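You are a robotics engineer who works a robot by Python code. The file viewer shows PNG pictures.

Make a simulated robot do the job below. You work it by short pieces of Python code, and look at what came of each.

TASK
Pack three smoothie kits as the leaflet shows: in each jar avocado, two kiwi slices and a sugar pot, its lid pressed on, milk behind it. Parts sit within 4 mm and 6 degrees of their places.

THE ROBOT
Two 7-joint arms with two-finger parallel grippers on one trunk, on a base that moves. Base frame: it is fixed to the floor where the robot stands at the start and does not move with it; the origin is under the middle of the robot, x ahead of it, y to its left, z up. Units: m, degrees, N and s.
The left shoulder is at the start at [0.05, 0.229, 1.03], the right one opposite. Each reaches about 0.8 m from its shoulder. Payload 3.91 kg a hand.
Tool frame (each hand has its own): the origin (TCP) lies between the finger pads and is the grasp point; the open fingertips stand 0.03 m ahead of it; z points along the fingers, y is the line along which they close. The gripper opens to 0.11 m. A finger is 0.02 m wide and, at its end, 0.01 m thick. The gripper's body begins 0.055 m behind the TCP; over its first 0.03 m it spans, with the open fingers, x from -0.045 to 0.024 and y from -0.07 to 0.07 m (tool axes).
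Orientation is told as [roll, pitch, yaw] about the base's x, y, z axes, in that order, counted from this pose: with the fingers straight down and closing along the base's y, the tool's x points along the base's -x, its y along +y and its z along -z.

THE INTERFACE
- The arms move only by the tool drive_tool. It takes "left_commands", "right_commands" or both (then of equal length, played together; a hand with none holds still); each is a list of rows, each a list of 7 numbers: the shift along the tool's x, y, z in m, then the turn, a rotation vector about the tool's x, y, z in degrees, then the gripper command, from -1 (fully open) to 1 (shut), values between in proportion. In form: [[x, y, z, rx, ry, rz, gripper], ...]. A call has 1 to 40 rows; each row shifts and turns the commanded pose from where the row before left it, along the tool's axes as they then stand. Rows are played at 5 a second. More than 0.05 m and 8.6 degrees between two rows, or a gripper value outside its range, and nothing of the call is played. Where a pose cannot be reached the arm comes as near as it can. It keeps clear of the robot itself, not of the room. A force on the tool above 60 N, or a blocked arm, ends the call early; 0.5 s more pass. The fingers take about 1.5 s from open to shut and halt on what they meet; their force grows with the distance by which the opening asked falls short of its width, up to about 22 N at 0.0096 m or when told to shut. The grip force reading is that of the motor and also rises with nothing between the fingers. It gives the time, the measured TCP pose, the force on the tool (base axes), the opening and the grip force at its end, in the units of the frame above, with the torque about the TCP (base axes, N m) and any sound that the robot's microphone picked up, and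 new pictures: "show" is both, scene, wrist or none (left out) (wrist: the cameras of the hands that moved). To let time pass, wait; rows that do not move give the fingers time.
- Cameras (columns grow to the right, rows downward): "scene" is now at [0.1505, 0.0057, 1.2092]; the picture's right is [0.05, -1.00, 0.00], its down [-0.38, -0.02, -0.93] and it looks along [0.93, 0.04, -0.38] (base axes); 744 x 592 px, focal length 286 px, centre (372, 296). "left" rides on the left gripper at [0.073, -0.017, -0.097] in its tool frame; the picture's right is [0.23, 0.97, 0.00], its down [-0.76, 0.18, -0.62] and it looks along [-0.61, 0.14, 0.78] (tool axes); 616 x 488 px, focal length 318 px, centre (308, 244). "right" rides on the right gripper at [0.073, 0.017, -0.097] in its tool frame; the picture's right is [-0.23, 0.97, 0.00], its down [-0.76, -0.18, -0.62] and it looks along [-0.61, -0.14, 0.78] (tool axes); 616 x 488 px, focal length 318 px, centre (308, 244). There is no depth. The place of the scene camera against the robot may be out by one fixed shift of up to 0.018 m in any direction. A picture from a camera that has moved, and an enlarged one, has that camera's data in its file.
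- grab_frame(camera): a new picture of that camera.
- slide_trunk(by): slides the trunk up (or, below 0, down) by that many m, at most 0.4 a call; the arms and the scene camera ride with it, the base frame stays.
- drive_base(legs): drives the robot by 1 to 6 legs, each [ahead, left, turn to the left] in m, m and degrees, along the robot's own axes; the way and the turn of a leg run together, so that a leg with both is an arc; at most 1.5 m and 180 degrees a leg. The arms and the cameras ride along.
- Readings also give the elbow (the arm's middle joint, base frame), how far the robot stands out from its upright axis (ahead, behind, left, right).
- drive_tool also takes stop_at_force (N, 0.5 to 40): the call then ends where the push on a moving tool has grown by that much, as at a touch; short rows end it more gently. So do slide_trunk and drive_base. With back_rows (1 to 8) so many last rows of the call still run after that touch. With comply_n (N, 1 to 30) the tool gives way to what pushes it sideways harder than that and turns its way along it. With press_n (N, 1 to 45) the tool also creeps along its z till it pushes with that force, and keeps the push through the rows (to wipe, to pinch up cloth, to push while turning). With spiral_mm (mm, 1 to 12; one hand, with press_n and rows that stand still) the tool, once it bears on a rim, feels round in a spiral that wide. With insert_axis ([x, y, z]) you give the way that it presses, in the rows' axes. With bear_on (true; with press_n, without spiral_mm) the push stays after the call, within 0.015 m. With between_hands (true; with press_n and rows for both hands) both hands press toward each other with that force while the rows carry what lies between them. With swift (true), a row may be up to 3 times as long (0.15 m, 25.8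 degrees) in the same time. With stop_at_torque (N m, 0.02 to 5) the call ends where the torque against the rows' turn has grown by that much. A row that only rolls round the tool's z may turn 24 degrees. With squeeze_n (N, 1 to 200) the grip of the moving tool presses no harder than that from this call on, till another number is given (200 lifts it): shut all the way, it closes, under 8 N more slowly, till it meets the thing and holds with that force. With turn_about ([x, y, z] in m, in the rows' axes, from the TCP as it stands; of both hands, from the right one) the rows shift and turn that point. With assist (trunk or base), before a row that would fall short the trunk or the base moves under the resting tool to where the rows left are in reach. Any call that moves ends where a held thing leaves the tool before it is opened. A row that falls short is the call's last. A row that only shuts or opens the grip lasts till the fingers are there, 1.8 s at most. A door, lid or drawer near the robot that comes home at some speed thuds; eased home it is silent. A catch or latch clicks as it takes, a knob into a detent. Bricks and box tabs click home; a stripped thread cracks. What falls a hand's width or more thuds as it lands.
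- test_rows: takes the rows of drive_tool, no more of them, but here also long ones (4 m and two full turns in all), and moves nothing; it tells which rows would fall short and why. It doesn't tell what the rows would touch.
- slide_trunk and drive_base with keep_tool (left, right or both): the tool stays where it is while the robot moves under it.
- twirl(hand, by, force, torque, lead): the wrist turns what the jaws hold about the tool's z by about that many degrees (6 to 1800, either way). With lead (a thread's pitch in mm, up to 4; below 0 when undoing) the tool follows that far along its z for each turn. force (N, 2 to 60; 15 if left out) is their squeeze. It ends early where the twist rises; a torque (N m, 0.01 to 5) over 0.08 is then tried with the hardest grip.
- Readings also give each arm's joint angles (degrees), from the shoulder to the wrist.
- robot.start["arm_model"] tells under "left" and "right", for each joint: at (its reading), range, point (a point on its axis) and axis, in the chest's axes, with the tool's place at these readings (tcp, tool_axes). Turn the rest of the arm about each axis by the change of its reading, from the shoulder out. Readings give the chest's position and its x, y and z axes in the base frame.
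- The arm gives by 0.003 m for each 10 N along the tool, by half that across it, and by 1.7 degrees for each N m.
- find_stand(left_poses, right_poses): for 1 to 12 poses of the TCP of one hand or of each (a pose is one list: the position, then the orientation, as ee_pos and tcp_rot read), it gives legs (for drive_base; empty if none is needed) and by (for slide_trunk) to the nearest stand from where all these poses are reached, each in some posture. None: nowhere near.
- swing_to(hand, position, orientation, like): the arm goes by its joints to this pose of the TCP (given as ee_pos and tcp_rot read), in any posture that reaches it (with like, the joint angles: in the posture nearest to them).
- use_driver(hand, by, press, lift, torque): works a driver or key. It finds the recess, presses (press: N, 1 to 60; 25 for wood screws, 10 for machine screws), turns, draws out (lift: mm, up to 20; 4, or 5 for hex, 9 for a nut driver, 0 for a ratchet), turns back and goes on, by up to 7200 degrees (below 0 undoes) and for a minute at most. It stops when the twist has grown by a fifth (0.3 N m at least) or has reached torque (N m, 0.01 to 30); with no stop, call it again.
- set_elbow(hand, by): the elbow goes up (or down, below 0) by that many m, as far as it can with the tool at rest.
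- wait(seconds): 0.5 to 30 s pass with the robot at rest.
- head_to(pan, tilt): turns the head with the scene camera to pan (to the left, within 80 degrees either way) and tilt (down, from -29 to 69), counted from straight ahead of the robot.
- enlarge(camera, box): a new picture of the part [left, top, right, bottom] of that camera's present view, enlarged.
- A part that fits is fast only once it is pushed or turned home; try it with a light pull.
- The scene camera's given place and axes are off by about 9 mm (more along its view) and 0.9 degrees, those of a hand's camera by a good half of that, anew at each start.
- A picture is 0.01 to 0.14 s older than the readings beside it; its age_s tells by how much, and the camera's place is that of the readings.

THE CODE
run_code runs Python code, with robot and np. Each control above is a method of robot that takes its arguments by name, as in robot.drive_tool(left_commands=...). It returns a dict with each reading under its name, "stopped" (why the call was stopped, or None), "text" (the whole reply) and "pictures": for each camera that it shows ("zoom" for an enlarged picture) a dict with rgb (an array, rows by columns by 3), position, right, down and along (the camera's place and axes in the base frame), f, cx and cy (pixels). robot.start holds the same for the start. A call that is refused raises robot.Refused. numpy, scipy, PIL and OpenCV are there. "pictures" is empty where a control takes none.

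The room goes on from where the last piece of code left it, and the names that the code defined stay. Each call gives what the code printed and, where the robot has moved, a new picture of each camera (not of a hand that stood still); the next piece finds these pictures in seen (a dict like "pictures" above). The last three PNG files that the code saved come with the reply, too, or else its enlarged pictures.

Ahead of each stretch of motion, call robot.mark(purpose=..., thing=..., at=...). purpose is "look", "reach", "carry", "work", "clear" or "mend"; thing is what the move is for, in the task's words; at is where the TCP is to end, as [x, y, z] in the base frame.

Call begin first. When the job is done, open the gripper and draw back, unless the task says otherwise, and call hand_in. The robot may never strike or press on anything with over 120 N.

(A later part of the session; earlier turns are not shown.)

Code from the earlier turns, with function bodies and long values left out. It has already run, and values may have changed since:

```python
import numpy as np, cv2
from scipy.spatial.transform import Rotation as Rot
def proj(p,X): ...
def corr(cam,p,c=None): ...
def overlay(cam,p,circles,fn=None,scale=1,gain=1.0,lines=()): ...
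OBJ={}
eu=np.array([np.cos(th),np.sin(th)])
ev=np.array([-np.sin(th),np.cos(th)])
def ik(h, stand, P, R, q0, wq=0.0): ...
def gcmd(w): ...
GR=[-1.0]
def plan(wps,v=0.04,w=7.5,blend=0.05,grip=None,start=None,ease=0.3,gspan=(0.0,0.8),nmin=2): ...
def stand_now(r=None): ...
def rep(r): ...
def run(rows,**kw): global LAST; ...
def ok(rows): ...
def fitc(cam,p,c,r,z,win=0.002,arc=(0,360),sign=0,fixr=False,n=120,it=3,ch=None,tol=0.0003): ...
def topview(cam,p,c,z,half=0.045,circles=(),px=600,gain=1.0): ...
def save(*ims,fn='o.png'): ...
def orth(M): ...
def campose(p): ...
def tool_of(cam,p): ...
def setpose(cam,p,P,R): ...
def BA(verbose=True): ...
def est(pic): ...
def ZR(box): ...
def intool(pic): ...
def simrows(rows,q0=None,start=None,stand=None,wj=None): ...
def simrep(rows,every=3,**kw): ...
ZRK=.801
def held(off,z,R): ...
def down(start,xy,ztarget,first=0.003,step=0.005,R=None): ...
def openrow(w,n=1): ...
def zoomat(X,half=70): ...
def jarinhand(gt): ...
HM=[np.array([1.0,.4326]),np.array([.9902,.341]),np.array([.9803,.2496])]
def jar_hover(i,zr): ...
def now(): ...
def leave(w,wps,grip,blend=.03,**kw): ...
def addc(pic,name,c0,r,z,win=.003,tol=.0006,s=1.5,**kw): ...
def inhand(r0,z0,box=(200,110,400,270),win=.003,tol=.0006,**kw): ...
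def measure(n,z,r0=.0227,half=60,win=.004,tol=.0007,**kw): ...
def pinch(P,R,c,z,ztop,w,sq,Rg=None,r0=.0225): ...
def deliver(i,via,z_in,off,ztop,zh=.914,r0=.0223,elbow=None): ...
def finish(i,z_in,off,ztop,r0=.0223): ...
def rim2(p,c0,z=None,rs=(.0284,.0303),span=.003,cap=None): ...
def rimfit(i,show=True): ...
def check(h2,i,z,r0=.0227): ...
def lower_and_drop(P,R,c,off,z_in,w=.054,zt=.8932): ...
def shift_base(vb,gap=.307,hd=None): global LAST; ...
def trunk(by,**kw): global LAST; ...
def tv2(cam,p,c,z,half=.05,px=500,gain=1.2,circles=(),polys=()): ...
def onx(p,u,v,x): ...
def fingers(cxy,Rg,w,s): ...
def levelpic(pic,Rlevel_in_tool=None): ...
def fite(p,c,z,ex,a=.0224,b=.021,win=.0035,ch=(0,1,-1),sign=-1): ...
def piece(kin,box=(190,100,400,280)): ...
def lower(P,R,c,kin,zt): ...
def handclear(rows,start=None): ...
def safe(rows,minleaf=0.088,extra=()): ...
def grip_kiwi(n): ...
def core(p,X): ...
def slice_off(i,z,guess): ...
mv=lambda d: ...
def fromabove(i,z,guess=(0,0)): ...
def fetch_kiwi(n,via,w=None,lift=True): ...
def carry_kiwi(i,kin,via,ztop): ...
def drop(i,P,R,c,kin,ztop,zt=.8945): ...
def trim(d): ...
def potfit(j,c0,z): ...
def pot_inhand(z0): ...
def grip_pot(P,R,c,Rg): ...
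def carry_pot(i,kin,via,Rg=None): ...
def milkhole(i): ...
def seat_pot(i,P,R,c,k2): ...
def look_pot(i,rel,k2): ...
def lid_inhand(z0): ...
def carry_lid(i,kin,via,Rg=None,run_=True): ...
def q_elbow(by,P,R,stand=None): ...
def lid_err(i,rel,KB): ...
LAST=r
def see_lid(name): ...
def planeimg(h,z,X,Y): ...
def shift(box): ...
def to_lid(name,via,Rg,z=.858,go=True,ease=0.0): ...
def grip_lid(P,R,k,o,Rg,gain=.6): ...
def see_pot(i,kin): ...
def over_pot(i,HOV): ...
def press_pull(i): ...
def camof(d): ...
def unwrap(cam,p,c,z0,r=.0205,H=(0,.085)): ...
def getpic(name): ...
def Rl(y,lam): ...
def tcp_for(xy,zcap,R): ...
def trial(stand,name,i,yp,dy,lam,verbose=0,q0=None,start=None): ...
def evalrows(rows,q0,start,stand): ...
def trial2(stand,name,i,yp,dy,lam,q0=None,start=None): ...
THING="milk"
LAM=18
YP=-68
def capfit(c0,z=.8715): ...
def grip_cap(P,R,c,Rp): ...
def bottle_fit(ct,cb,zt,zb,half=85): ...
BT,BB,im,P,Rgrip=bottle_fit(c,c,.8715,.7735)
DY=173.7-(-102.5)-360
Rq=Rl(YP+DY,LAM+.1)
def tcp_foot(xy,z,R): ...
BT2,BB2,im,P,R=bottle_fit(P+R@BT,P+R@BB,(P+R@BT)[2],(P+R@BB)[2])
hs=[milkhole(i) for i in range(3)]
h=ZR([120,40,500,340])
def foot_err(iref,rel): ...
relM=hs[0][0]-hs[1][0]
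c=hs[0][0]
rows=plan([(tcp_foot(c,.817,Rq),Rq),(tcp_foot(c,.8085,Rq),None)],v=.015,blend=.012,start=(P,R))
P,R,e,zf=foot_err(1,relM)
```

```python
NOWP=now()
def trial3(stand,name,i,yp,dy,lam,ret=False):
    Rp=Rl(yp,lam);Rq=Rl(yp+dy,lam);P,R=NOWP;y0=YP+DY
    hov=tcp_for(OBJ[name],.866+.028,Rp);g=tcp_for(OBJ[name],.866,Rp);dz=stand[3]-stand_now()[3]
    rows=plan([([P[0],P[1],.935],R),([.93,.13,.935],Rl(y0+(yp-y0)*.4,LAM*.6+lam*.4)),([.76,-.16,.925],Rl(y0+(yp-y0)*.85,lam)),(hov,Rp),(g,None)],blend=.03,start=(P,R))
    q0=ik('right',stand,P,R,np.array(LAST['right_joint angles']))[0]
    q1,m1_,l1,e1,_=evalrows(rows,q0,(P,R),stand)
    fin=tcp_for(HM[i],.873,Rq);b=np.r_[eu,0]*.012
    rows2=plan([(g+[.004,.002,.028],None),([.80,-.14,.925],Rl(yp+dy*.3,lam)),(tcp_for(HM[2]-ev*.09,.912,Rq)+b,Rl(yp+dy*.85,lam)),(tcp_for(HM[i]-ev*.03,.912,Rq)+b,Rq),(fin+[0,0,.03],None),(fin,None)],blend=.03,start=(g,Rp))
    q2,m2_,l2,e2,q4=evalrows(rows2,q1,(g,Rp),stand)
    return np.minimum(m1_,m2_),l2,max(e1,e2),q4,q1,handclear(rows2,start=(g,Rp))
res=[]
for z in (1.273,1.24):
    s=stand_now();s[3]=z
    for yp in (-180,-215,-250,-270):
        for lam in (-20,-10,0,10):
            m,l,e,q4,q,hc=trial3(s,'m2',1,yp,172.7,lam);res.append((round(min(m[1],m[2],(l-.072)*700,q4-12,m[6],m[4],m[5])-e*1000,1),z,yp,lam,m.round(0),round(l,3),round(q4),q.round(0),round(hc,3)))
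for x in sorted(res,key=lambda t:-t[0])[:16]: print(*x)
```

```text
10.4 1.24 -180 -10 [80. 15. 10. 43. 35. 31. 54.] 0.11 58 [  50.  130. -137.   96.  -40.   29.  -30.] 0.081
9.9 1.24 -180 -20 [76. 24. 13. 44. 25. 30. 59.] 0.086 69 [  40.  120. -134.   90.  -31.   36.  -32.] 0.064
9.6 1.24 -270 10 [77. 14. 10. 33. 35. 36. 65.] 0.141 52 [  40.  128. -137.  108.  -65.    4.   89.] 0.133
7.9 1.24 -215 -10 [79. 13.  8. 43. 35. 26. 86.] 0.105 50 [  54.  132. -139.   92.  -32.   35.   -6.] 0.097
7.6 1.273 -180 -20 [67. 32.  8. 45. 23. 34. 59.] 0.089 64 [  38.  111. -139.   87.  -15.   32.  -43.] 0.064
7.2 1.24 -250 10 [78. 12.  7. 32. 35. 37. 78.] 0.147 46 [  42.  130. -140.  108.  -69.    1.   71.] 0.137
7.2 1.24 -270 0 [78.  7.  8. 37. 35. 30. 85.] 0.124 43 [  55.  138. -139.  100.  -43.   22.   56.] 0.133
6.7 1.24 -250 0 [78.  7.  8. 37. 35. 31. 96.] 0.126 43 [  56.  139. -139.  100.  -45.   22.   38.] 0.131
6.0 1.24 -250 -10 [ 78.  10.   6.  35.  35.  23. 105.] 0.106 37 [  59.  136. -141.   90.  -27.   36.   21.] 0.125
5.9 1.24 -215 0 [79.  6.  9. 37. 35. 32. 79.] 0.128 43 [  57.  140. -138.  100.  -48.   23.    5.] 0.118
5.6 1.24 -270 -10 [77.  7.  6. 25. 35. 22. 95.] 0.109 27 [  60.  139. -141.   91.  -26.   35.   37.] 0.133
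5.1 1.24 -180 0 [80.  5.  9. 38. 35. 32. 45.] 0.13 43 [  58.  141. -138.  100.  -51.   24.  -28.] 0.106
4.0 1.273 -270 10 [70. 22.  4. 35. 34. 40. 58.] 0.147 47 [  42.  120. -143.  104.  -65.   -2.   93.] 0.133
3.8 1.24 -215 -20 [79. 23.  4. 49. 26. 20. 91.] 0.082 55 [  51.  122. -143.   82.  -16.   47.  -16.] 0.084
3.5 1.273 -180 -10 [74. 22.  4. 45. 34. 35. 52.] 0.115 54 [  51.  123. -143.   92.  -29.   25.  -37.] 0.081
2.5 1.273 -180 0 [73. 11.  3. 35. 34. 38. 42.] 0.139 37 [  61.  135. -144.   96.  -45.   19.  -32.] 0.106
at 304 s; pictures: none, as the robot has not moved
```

```python
P,R=now();y0=YP+DY;l0=LAM;YP=-190;LAM=-16;DY=172.7;Rp=Rl(YP,LAM)
hov=tcp_for(OBJ['m2'],.866+.030,Rp)
g_=GR[0];GR[0]=gcmd(.042)
rows=openrow(.042)+plan([([P[0],P[1],.938],R),([.945,.16,.938],Rl(y0+(YP-y0)*.35,l0*.7+LAM*.3)),([.75,-.18,.926],Rl(y0+(YP-y0)*.9,LAM)),(hov,Rp)],blend=.025,start=(P,R));GR[0]=g_
ext=[[*map(float,Rp.T@[0,0,-.03]),0,0,0,gcmd(.042)]]
print(hov,robot.test_rows(right_commands=rows+ext)['text']);simrep(rows+ext)
if safe(rows,extra=ext,minleaf=.085):
    robot.mark(purpose="reach",thing=THING,at=[*map(float,tcp_for(OBJ['m2'],.866,Rp))])
    r=run(rows)
    j=zoomat(OBJ['m2']-[0,0,.04],105);P,R=est(j)
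    k=fitc('right',j,OBJ['m2'],.0138,.8715,win=.003,tol=.0003);print(P,k)
    T=unwrap('right',j,k[0],.772);T=cv2.resize(np.clip(T*1.4,0,255).astype(np.uint8),None,fx=2.4,fy=2)
    for a_ in range(-180,180,30): cv2.line(T,(int((a_+180)*2.4),0),(int((a_+180)*2.4),6),(255,255,0),1);cv2.putText(T,str(a_),(int((a_+180)*2.4),18),0,.4,(255,255,0))
    save(overlay('right',j,[(k[0],k[1],.8715),(k[0],.0138,.860),(k[0],.0205,.846),(k[0],.0205,.773)],gain=1.2,scale=1.4),T)
```

```text
[ 0.6235 -0.2468  0.9212] every row is in reach
0 [  54.   37.  -49.   45. -130.   65.   26.] 0.0 elb [0.175 0.26  1.132] leaf 0.09
3 [  50.   48.  -46.   63. -126.   74.   32.] 0.0 elb [0.193 0.199 1.142] leaf 0.123
6 [  34.   67.  -41.   80. -115.   73.   38.] 0.0 elb [0.195 0.094 1.17 ] leaf 0.167
9 [ 16.  88. -41.  88. -96.  60.  39.] 0.0001 elb [0.184 0.022 1.252] leaf 0.209
12 [  8. 106. -58.  95. -70.  41.  29.] 0.0001 elb [0.167 0.007 1.345] leaf 0.254
15 [ 15. 113. -81.  95. -48.  37.   8.] 0.0 elb [ 0.146 -0.008  1.374] leaf 0.331
18 [  25.  114. -105.   87.  -31.   42.  -12.] 0.0 elb [ 0.131 -0.028  1.368] leaf 0.391
21 [  36.  119. -129.   90.  -21.   36.  -29.] 0.0 elb [ 0.1   -0.055  1.374] leaf 0.392
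24 [  48.  117. -144.   87.  -18.   32.  -35.] 0.0 elb [ 0.092 -0.071  1.347] leaf 0.392
sim: rows 25 min leaf 0.09 margins [ 74.  26.   3.  43.  34.  41. 133.] err 0.0001 end [  48.  117. -144.   87.  -18.   32.  -35.]
hand to leaflet 0.097
sim: rows 25 min leaf 0.09 margins [ 74.  26.   3.  43.  34.  41. 133.] err 0.0001 end [  48.  117. -144.   87.  -18.   32.  -35.]
t 310.4 stop None pos [ 0.6247 -0.2457  0.9241] rot [0.0, -16.4, 170.2] F [-0.3, 0.0, -0.5] T [-0.02, 0.02, 0.05] w 0.042 0.1 
  q [42.9, 121.8, -136.9, 90.1, -23.8, 35.3, -30.8] elb [ 0.079 -0.069  1.374] leaf 0.392 chest [ 0.2638  0.2251 50.9501  1.273 ]
  * right joints allow a turn about the tool's z of : [250.0, -170.0]
[ 0.6251 -0.2455  0.924 ] (array([ 0.616 , -0.2439]), np.float64(0.014006715634209544), np.float64(0.83))
at 310 s; pictures: scene, right, o.png
```

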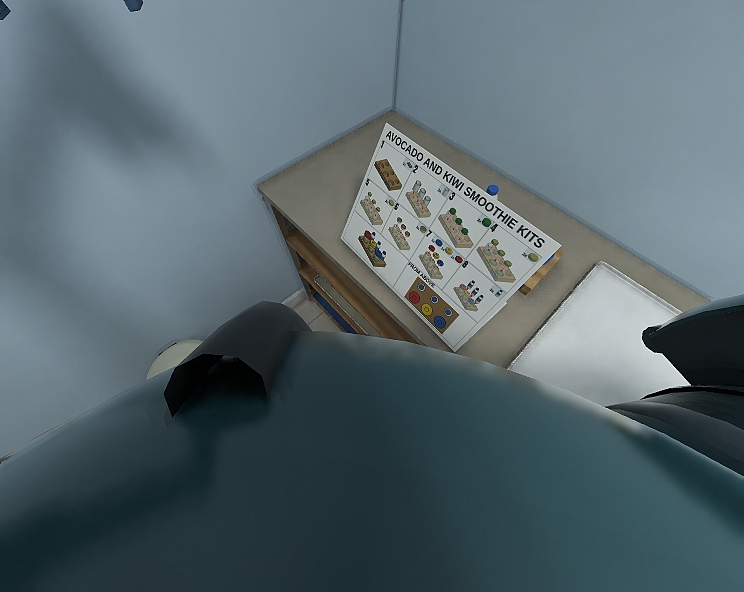

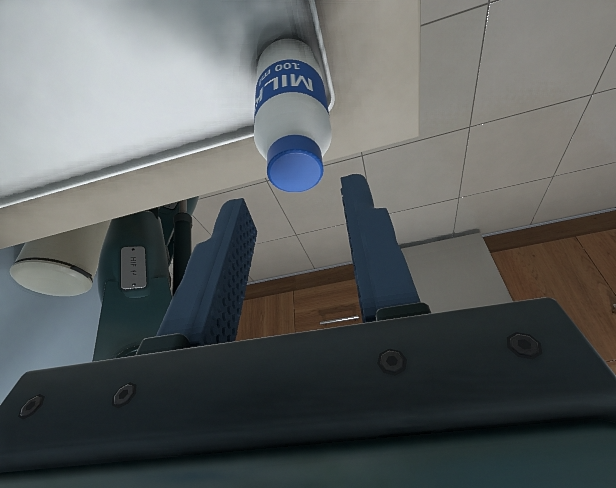

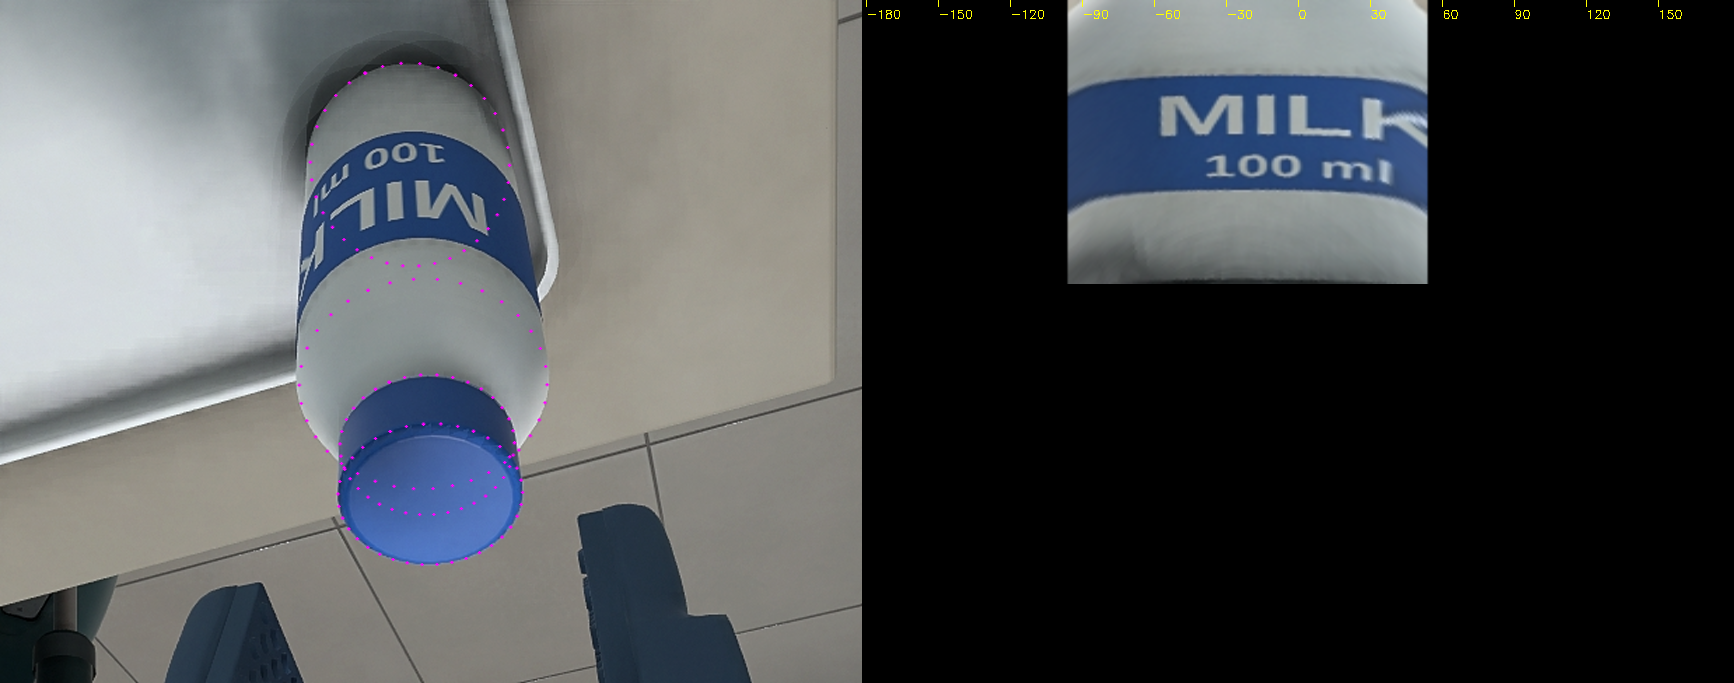

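```python
DY=173.4
P,R,c,d=grip_cap(P,R,k[0],Rp)
if abs(d[0])<.0025 and abs(d[1])<.002 and .023<d[2]<.0285:
    r=run([[0,0,0,0,0,0,1.0]],squeeze_n=200)
    BT,BB,im,P,Rgrip=bottle_fit(c,c,.8715,.7735,half=100);print(BT,BB);save(im)
```

```text
t 311.5 stop None pos [ 0.6229 -0.2464  0.9057] rot [0.3, -16.1, 169.7] F [-0.5, -0.1, -1.0] T [-0.01, 0.02, 0.0] w 0.042 0.2 
  q [46.4, 119.5, -140.9, 88.7, -22.7, 33.2, -30.9] elb [ 0.087 -0.07   1.362] leaf 0.392 chest [ 0.2637  0.2251 50.9501  1.273 ]
  * right joints allow a turn about the tool's z of : [250.0, -170.0]
[ 0.6232 -0.2465  0.9058] cap (array([ 0.616 , -0.2451]), 0.0138, np.float64(0.78)) (array([ 0.6159, -0.2452]), np.float64(0.013996827091393705), np.float64(0.89))
to go [ -0.2  -0.  -14.6]
t 312.3 stop None pos [ 0.6231 -0.244   0.8918] rot [0.0, -15.8, 170.2] F [-0.3, -0.5, -0.5] T [0.03, -0.03, 0.01] w 0.042 0.1 
  q [49.9, 118.1, -144.2, 87.4, -22.1, 32.1, -31.9] elb [ 0.089 -0.078  1.35 ] leaf 0.392 chest [ 0.2638  0.225  50.9501  1.273 ]
  * right joints allow a turn about the tool's z of : [250.0, -170.0]
[ 0.623  -0.2443  0.8919] cap (array([ 0.616 , -0.2445]), 0.0138, np.float64(0.9)) (array([ 0.616 , -0.2446]), np.float64(0.01394188398992915), np.float64(0.91))
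cap in tool [ 0.5  1.4 26.7]
t 313.0 stop None pos [ 0.6231 -0.244   0.8919] rot [0.1, -15.8, 170.2] F [0.6, 0.0, 0.3] T [-0.05, 0.04, 0.03] w 0.0271 21.6 
  q [49.9, 118.1, -144.2, 87.4, -22.1, 32.1, -31.9] elb [ 0.089 -0.078  1.35 ] leaf 0.392 chest [ 0.2638  0.225  50.9501  1.273 ]
  * left_mean force : [-0.07, 0.48, -0.22]
  * right_mean force : [-0.15, 0.0, -0.08]
  * right joints allow a turn about the tool's z of : [250.0, -170.0]
cap (array([ 0.6153, -0.2428]), 0.0139, np.float64(0.58)) foot (array([ 0.6148, -0.2431]), 0.0203, np.float64(0.08)) tilt deg [0.28 0.15]
[-0.002  -0.0002  0.0218] [ 0.0242 -0.      0.1162]
at 313 s; pictures: scene, right, o.png
```

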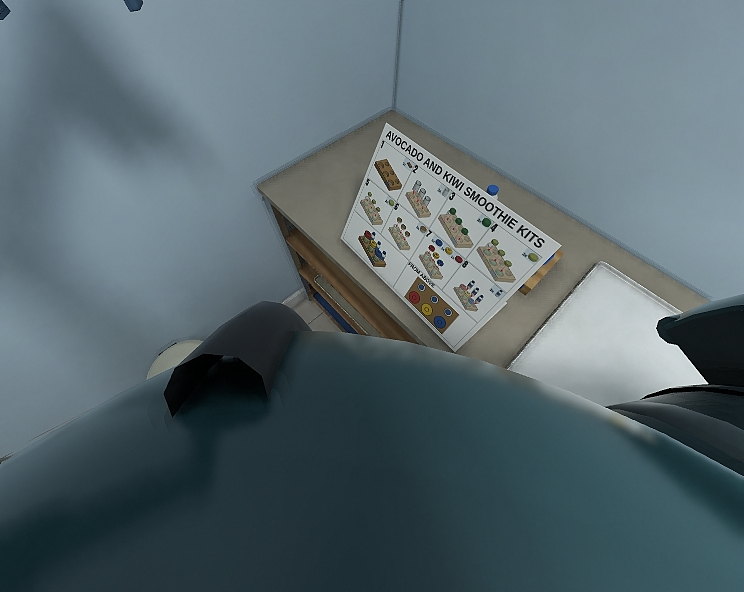

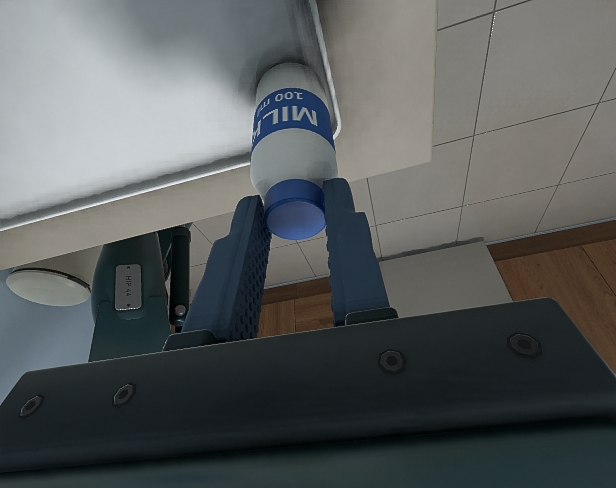

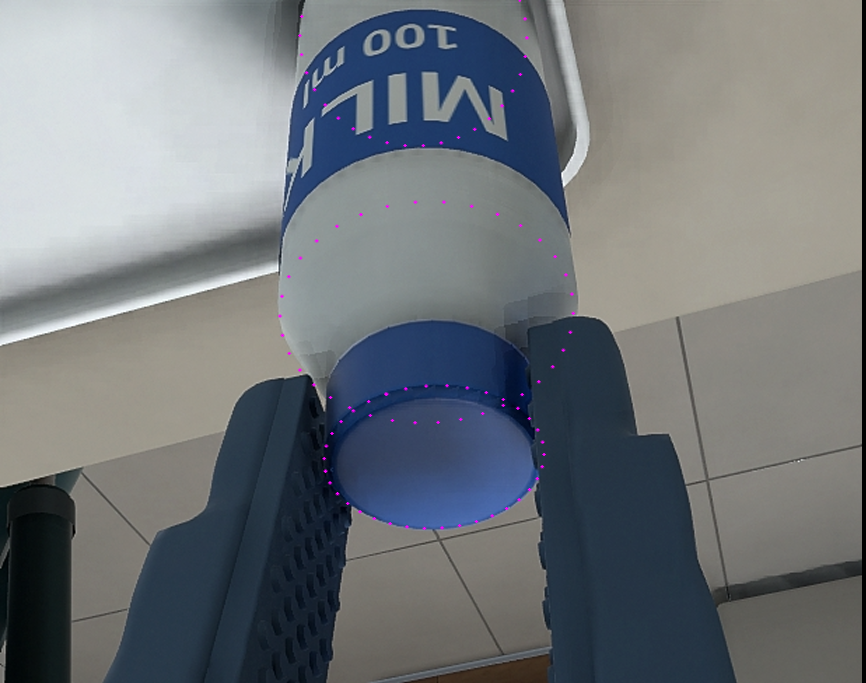

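```python
def bottle_fit(ct,cb,zt,zb,half=105):
    p_=robot.grab_frame(camera="right")['pictures']['right'];uv=proj(corr('right',p_),np.array([np.r_[ct[:2],zt],np.r_[cb[:2],zb]])).mean(0)
    j=ZR([uv[0]-half*1.26,uv[1]-half,uv[0]+half*1.26,uv[1]+half]);P,R=est(j)
    k=fitc('right',j,ct,.0139,zt,win=.0015,tol=.0003,fixr=True)
    v=corr('right',j)['position'][:2]-np.array(cb[:2]);az=np.degrees(np.arctan2(v[1],v[0]))
    b=fitc('right',j,cb,.0203,zb,win=.003,tol=.0003,fixr=True,arc=(az-75,az+75))
    print('cap',k,'foot',b,'tilt deg',np.degrees((k[0]-b[0])/(zt-zb)).round(2))
    im=overlay('right',j,[(k[0],.0139,zt),(b[0],.0203,zb),(k[0]+(b[0]-k[0])*.26,.0205,zt-.0255)],gain=1.2,scale=1.4)
    return R.T@(np.r_[k[0],zt]-P),R.T@(np.r_[b[0],zb]-P),im,P,R
BT,BB,im,P,Rgrip=bottle_fit([.6153,-.2428],[.6155,-.2435],.8715,.7735);print(BT,BB);save(im,fn='p.png')
Rq=Rl(YP+DY,LAM)
def fw(xy,z,f): R_=Rl(YP+DY*f,LAM);return (tcp_foot(xy,z,R_),R_)
wps=[(P+[.003,.002,.03],Rl(YP,LAM)),fw([.78,-.15],.815,.3),fw(HM[2]-ev*.10+eu*.012,.821,.85),fw(HM[1]-ev*.04+eu*.008,.819,1)]
rows=plan(wps,blend=.04,start=(P,Rgrip),v=.033)
last=wps[-1][0];e1=tcp_foot(HM[1],.81,Rq);e2=tcp_foot(HM[1],.778,Rq)
ext=[[*map(float,Rq.T@(e1-last)),0,0,0,1.0],[*map(float,Rq.T@(e2-e1)),0,0,0,1.0]]
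simrep(rows+ext,every=3);print(handclear(rows+ext),robot.test_rows(right_commands=rows+ext)['text'])
```

```text
cap (array([ 0.6152, -0.2428]), 0.0139, np.float64(0.56)) foot (array([ 0.6153, -0.2439]), 0.0203, np.float64(0.82)) tilt deg [-0.05  0.64]
[-0.0021 -0.0001  0.0218] [0.0248 0.0008 0.1161]
0 [  47.  119. -141.   89.  -23.   32.  -31.] 0.0 elb [ 0.085 -0.074  1.357] leaf 0.392
3 [  32.  119. -122.   94.  -32.   33.  -30.] 0.0 elb [ 0.104 -0.048  1.382] leaf 0.392
6 [  21.  116. -102.   95.  -47.   35.  -28.] 0.0 elb [ 0.128 -0.024  1.384] leaf 0.392
9 [ 15. 114. -86.  95. -63.  40. -28.] 0.0 elb [ 0.143 -0.009  1.377] leaf 0.347
12 [ 12. 110. -70.  97. -79.  47. -30.] 0.0 elb [ 0.156 -0.001  1.361] leaf 0.283
15 [ 13. 102. -57.  95. -92.  58. -39.] 0.0 elb [0.17  0.005 1.324] leaf 0.235
18 [  16.   91.  -45.   90. -105.   69.  -56.] 0.0 elb [0.182 0.017 1.266] leaf 0.207
21 [  25.   77.  -40.   82. -117.   77.  -79.] 0.0 elb [0.191 0.051 1.204] leaf 0.196
24 [  38.   63.  -42.   75. -126.   82.  -95.] 0.0 elb [0.196 0.112 1.161] leaf 0.161
27 [  45.   54.  -45.   69. -130.   82. -106.] 0.0 elb [0.196 0.161 1.147] leaf 0.138
29 [  47.   45.  -48.   58. -134.   78. -106.] 0.0 elb [0.185 0.207 1.128] leaf 0.099
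sim: rows 30 min leaf 0.099 margins [78. 27.  6. 47. 30. 33. 66.] err 0.0 end [  47.   45.  -48.   58. -134.   78. -106.]
0.06625248699901475 every row is in reach
at 313 s; pictures: scene, p.png
```

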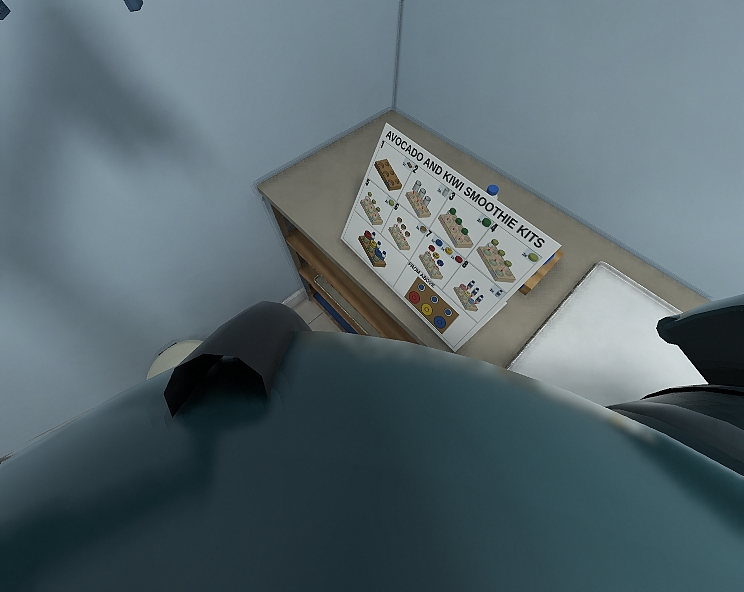

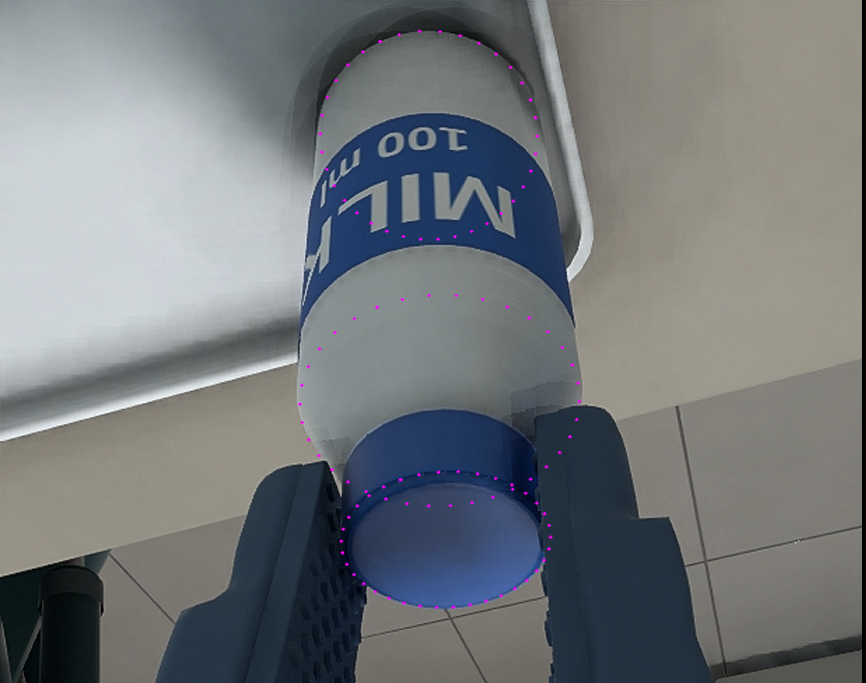

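```python
robot.mark(purpose="carry",thing=THING,at=[*map(float,tcp_foot(HM[1],.780,Rq))])
r=run(rows)
P,R=now();BT2,BB2,im,P,R=bottle_fit(P+R@BT,P+R@BB,(P+R@BT)[2],(P+R@BB)[2]);print(BT2-BT,BB2-BB)
hs=[None]
for i in (1,2):
    try: hs.append(milkhole(i))
    except Exception as ex: hs.append((np.array(HM[i]),0,0));print(ex)
print(hs)
h=ZR([120,0,500,300]);save(im,overlay('right',h,[(x[0],.022,ZRK) for x in hs[1:]],gain=1.4,scale=1.4))
```

```text
t 319.0 stop None pos [0.9836 0.2994 0.9373] rot [0.2, -16.0, -16.9] F [0.0, 0.2, -1.6] T [-0.02, 0.0, -0.01] w 0.0271 21.8 
  q [46.4, 56.4, -49.5, 70.0, -127.3, 80.0, -103.8] elb [0.197 0.156 1.16 ] leaf 0.144 chest [ 0.2639  0.2251 50.9501  1.2733]
  * right joints allow a turn about the tool's z of : [290.0, -70.0]
cap (array([0.9906, 0.2966]), 0.0139, np.float64(0.6)) foot (array([0.9909, 0.2979]), 0.0203, np.float64(0.8)) tilt deg [-0.22 -0.72]
[ 0.0003 -0.0005 -0.0002] [ 0.0003 -0.0004 -0.0002]
[None, (array([0.9908, 0.3414]), 0.022, np.float64(0.78)), (array([0.981 , 0.2494]), 0.022, np.float64(0.98))]
at 319 s; pictures: scene, right, o.png
```

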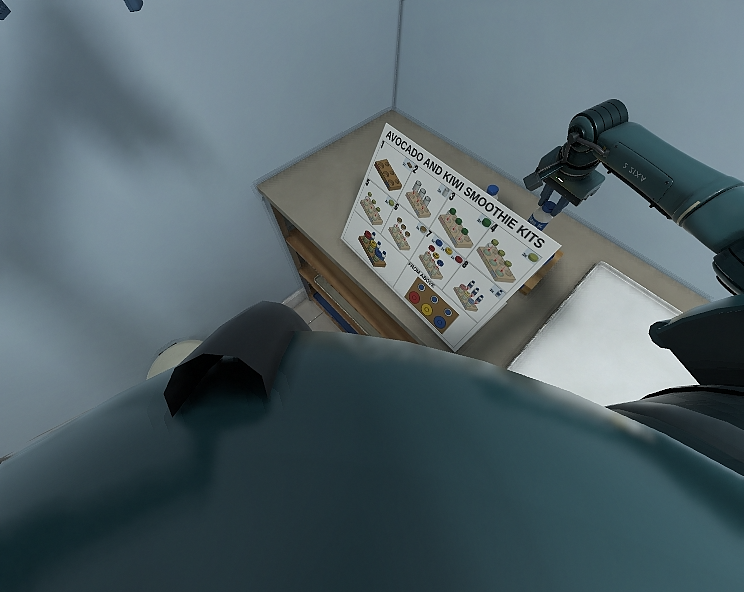

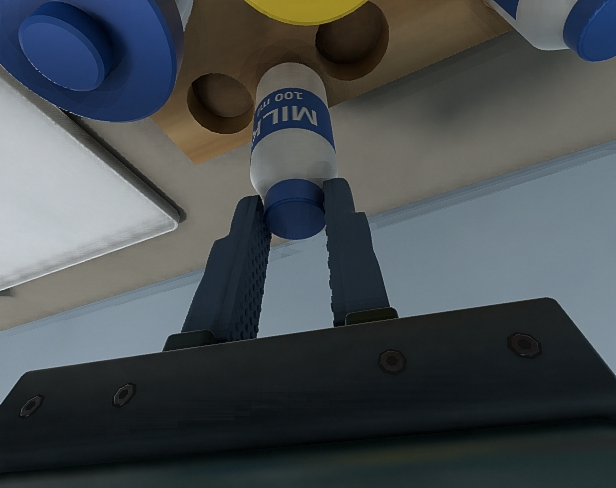

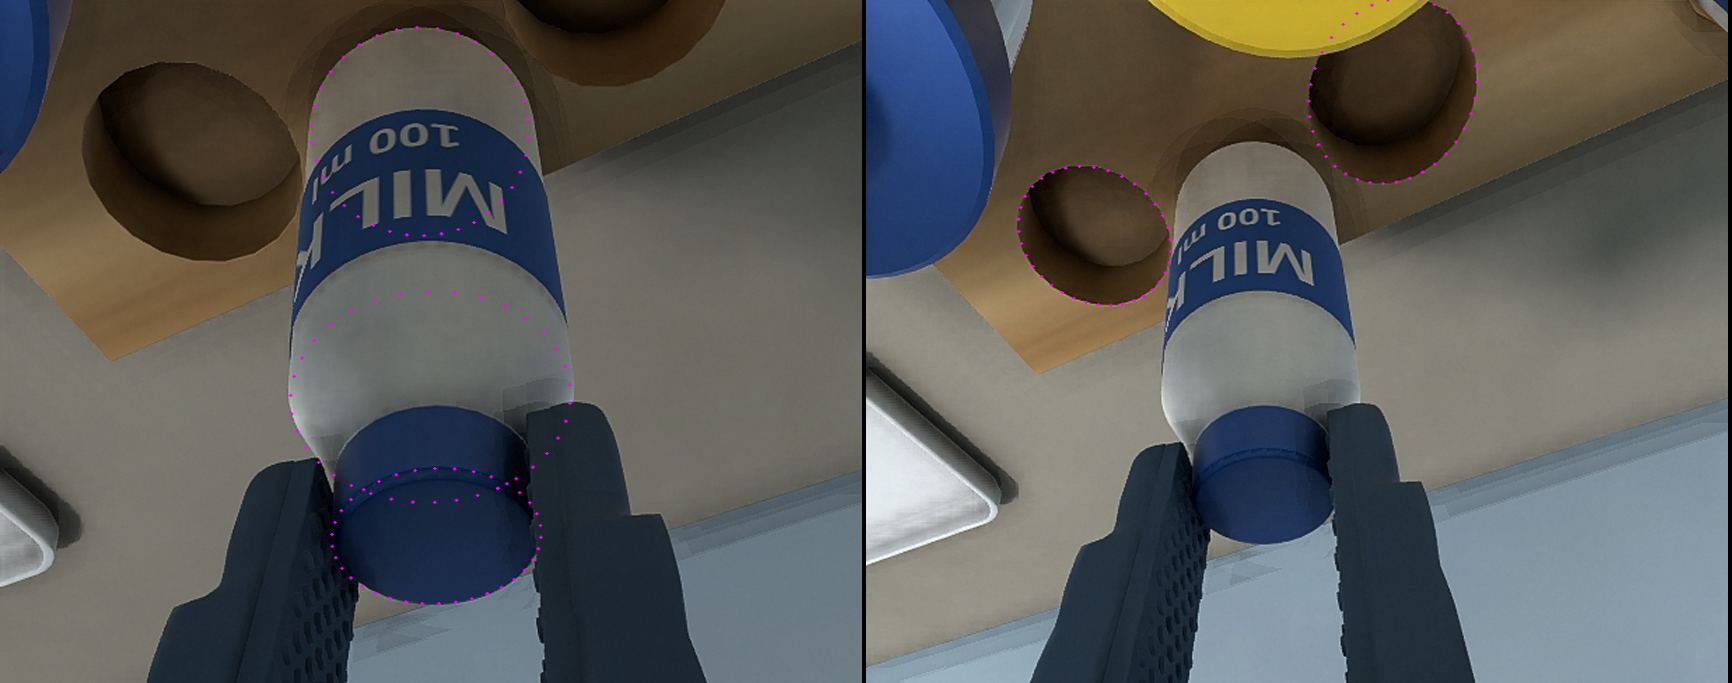

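```python
BT=(BT+BT2)/2;BB=(BB+BB2)/2
def upright(R): return Rot.align_vectors([[0,0,1]],[R@(BT-BB)])[0].as_matrix()@R
Rq=upright(Rq)
def foot_err(iref,rel):
    h=zoomat([*HM[iref],ZRK],62);P,R=est(h);F=P+R@BB;T=P+R@BT
    m=fitc('right',h,HM[iref],.022,ZRK,win=.003,tol=.0004,ch=[1,0,0],sign=1,fixr=True);c=m[0]+rel;e=F[:2]-c
    print('foot z',round(F[2],4),'foot-hole mm',(e*1000).round(1),m[2],'tilt',np.degrees((T-F)[:2]/.098).round(2))
    h2=zoomat(F+[0,0,.01],62);P2,R2=est(h2);F2=P2+R2@BB
    save(overlay('right',h,[(m[0],.022,ZRK)],gain=1.5),overlay('right',h2,[(F2[:2]-e,.022,ZRK+F2[2]-F[2]),(F2[:2],.0203,F2[2])],gain=1.5,scale=1.3));return P,R,e,F[2]
relM=hs[1][0]-hs[2][0];c=hs[1][0];print(relM)
rows=plan([(tcp_foot(c,.817,Rq),Rq),(tcp_foot(c,.8085,Rq),None)],v=.015,blend=.012,start=(P,R))
if safe(rows,extra=[[*map(float,Rq.T@[0,0,-.029]),0,0,0,1.0]],minleaf=.085):
    r=run(rows);P,R,e,zf=foot_err(2,relM)
```

```text
[0.0099 0.092 ]
hand to leaflet 0.068
sim: rows 7 min leaf 0.104 margins [113.  69.  95.  55.  32.  33.  67.] err 0.0 end [  50.   46.  -52.   57. -132.   77. -105.]
t 320.6 stop None pos [0.9856 0.3437 0.9289] rot [-0.5, -16.0, -16.2] F [-0.6, 1.0, -2.3] T [0.0, -0.02, -0.02] w 0.0271 22.2 
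  q [51.7, 48.0, -51.9, 61.0, -130.6, 80.7, -105.0] elb [0.196 0.204 1.148] leaf 0.123 chest [ 0.2639  0.2251 50.9501  1.2733]
  * right joints allow a turn about the tool's z of : [290.0, -70.0]
foot z 0.8107 foot-hole mm [ 1.2 -0.2] 1.0 tilt [-0.03 -0.09]
at 321 s; pictures: scene, right, o.png
```

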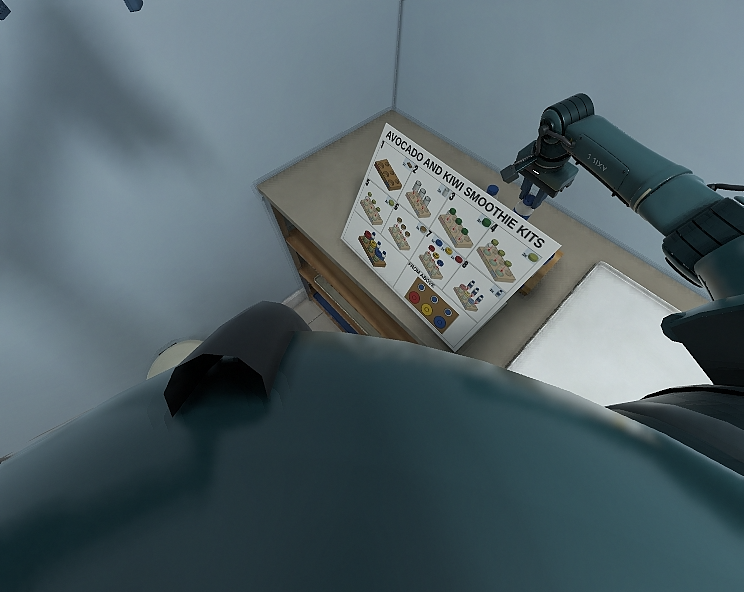

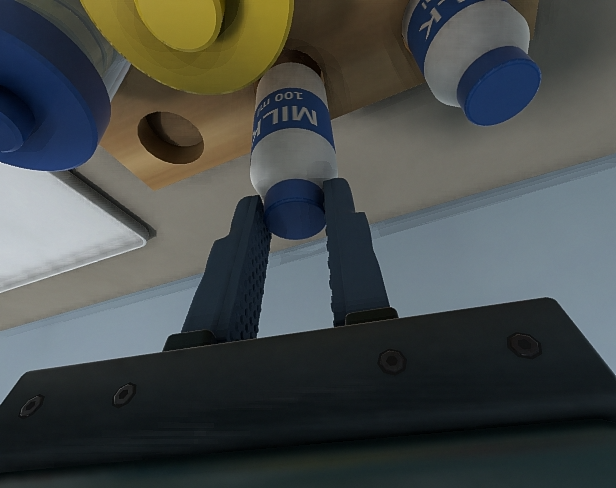

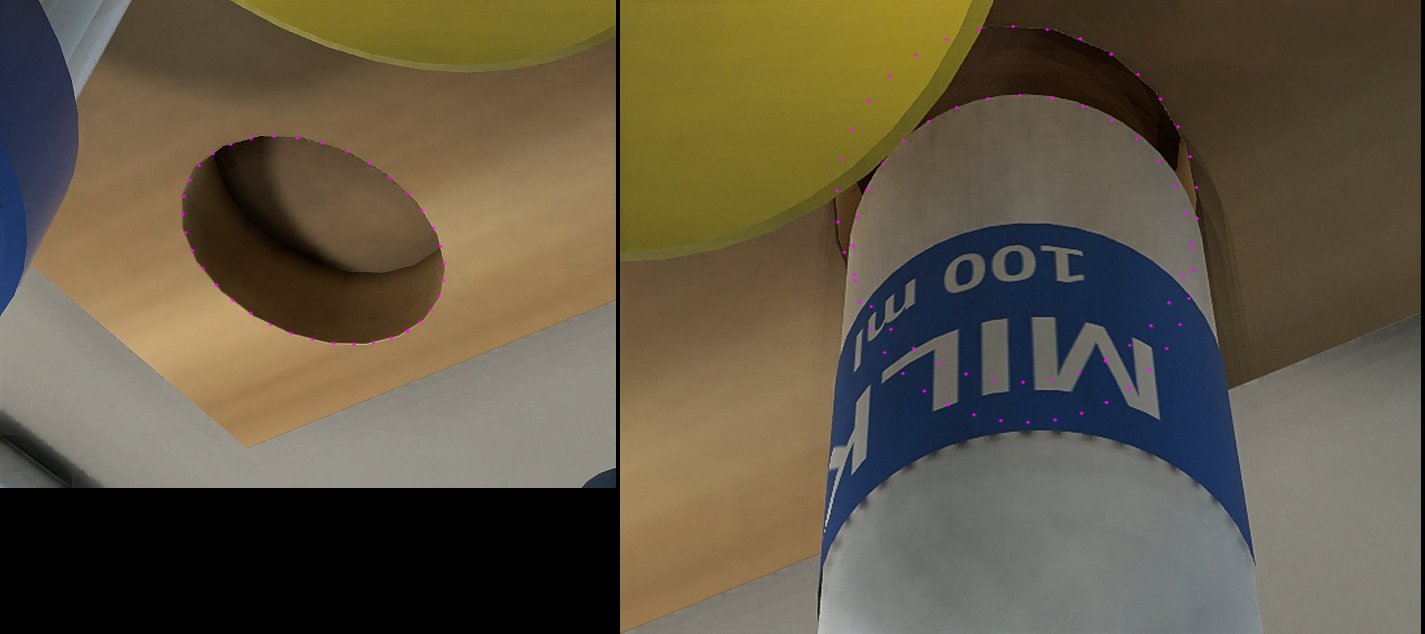

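```python
r=run(down((P,R),P[:2]-e*.8,P[2]-(zf-.774),first=.002,step=.0045),stop_at_force=2.5)
P,R,e,zf=foot_err(2,relM)
```

```text
t 322.0 stop stopped in row 5 (right hand): the force on the tool changed by as much as was asked; the commanded pose now lies on the row's line, as far along as the tool got pos [0.9858 0.3439 0.9167] rot [-0.5, -16.0, -16.2] F [0.3, -0.8, -1.9] T [0.03, 0.0, 0.02] w 0.0271 22.3 
  q [51.2, 47.3, -52.3, 59.5, -130.8, 79.1, -105.2] elb [0.195 0.206 1.146] leaf 0.118 chest [ 0.2639  0.2251 50.9501  1.2733]
  * right joints allow a turn about the tool's z of : [290.0, -70.0]
  * stopped in row 5 (right hand) : the force on the tool changed by as much as was asked; the commanded pose now lies on the row's line, as far along as the tool got
foot z 0.7987 foot-hole mm [1.4 0.1] 1.0 tilt [-0.04 -0.08]
at 322 s; pictures: scene, right, o.png
```

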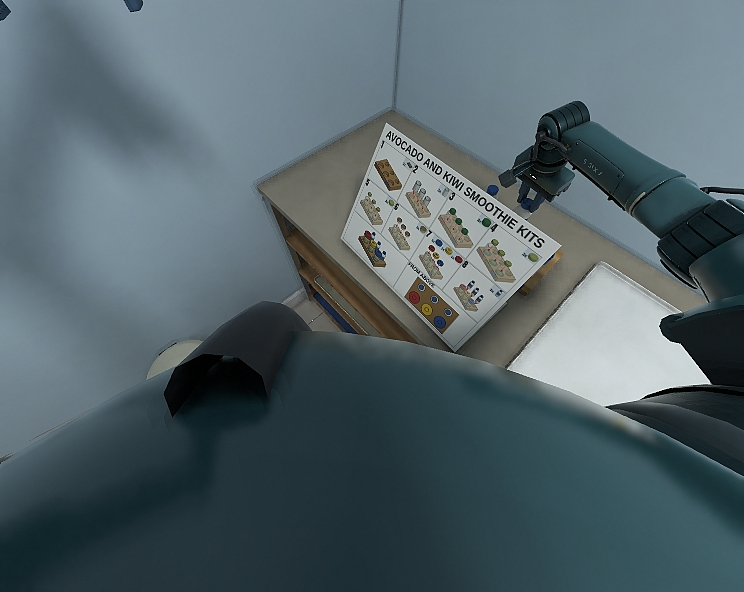

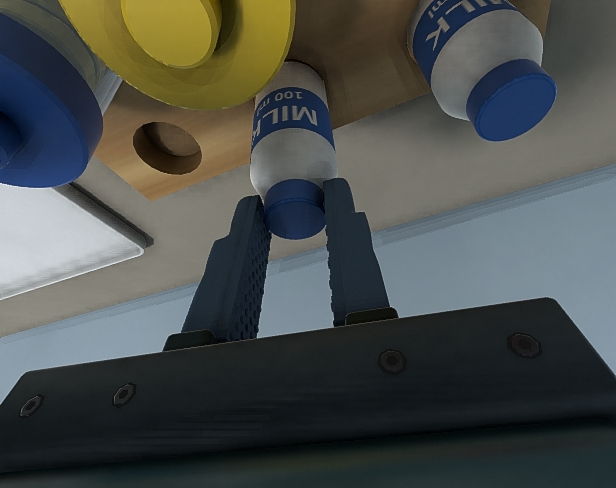

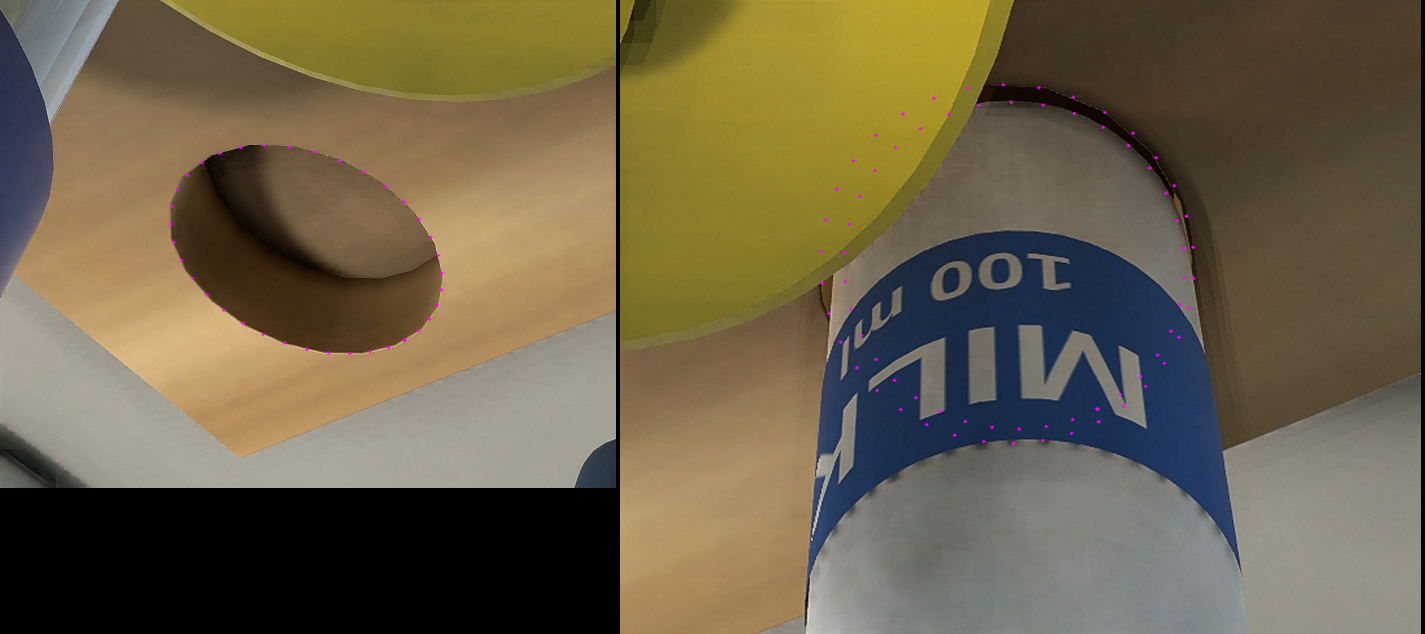

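```python
r=run(down((P,R),P[:2]-e*1.15,P[2]-(zf-.774),first=.002,step=.0045),stop_at_force=3)
P,R,e,zf=foot_err(2,relM)
```

```text
t 323.8 stop stopped in row 6 (right hand): the force on the tool changed by as much as was asked; the commanded pose now lies on the row's line, as far along as the tool got pos [0.9846 0.342  0.8985] rot [-0.5, -16.0, -16.2] F [0.1, 0.5, 0.3] T [0.0, -0.04, -0.02] w 0.0271 21.7 
  q [50.0, 46.3, -52.9, 57.4, -131.1, 76.5, -105.3] elb [0.194 0.207 1.137] leaf 0.108 chest [ 0.2637  0.2251 50.9501  1.2733]
  * right joints allow a turn about the tool's z of : [290.0, -70.0]
  * stopped in row 6 (right hand) : the force on the tool changed by as much as was asked; the commanded pose now lies on the row's line, as far along as the tool got
foot z 0.7803 foot-hole mm [ 0.3 -1.8] 1.0 tilt [-0.01 -0.07]
at 324 s; pictures: scene, right, o.png
```

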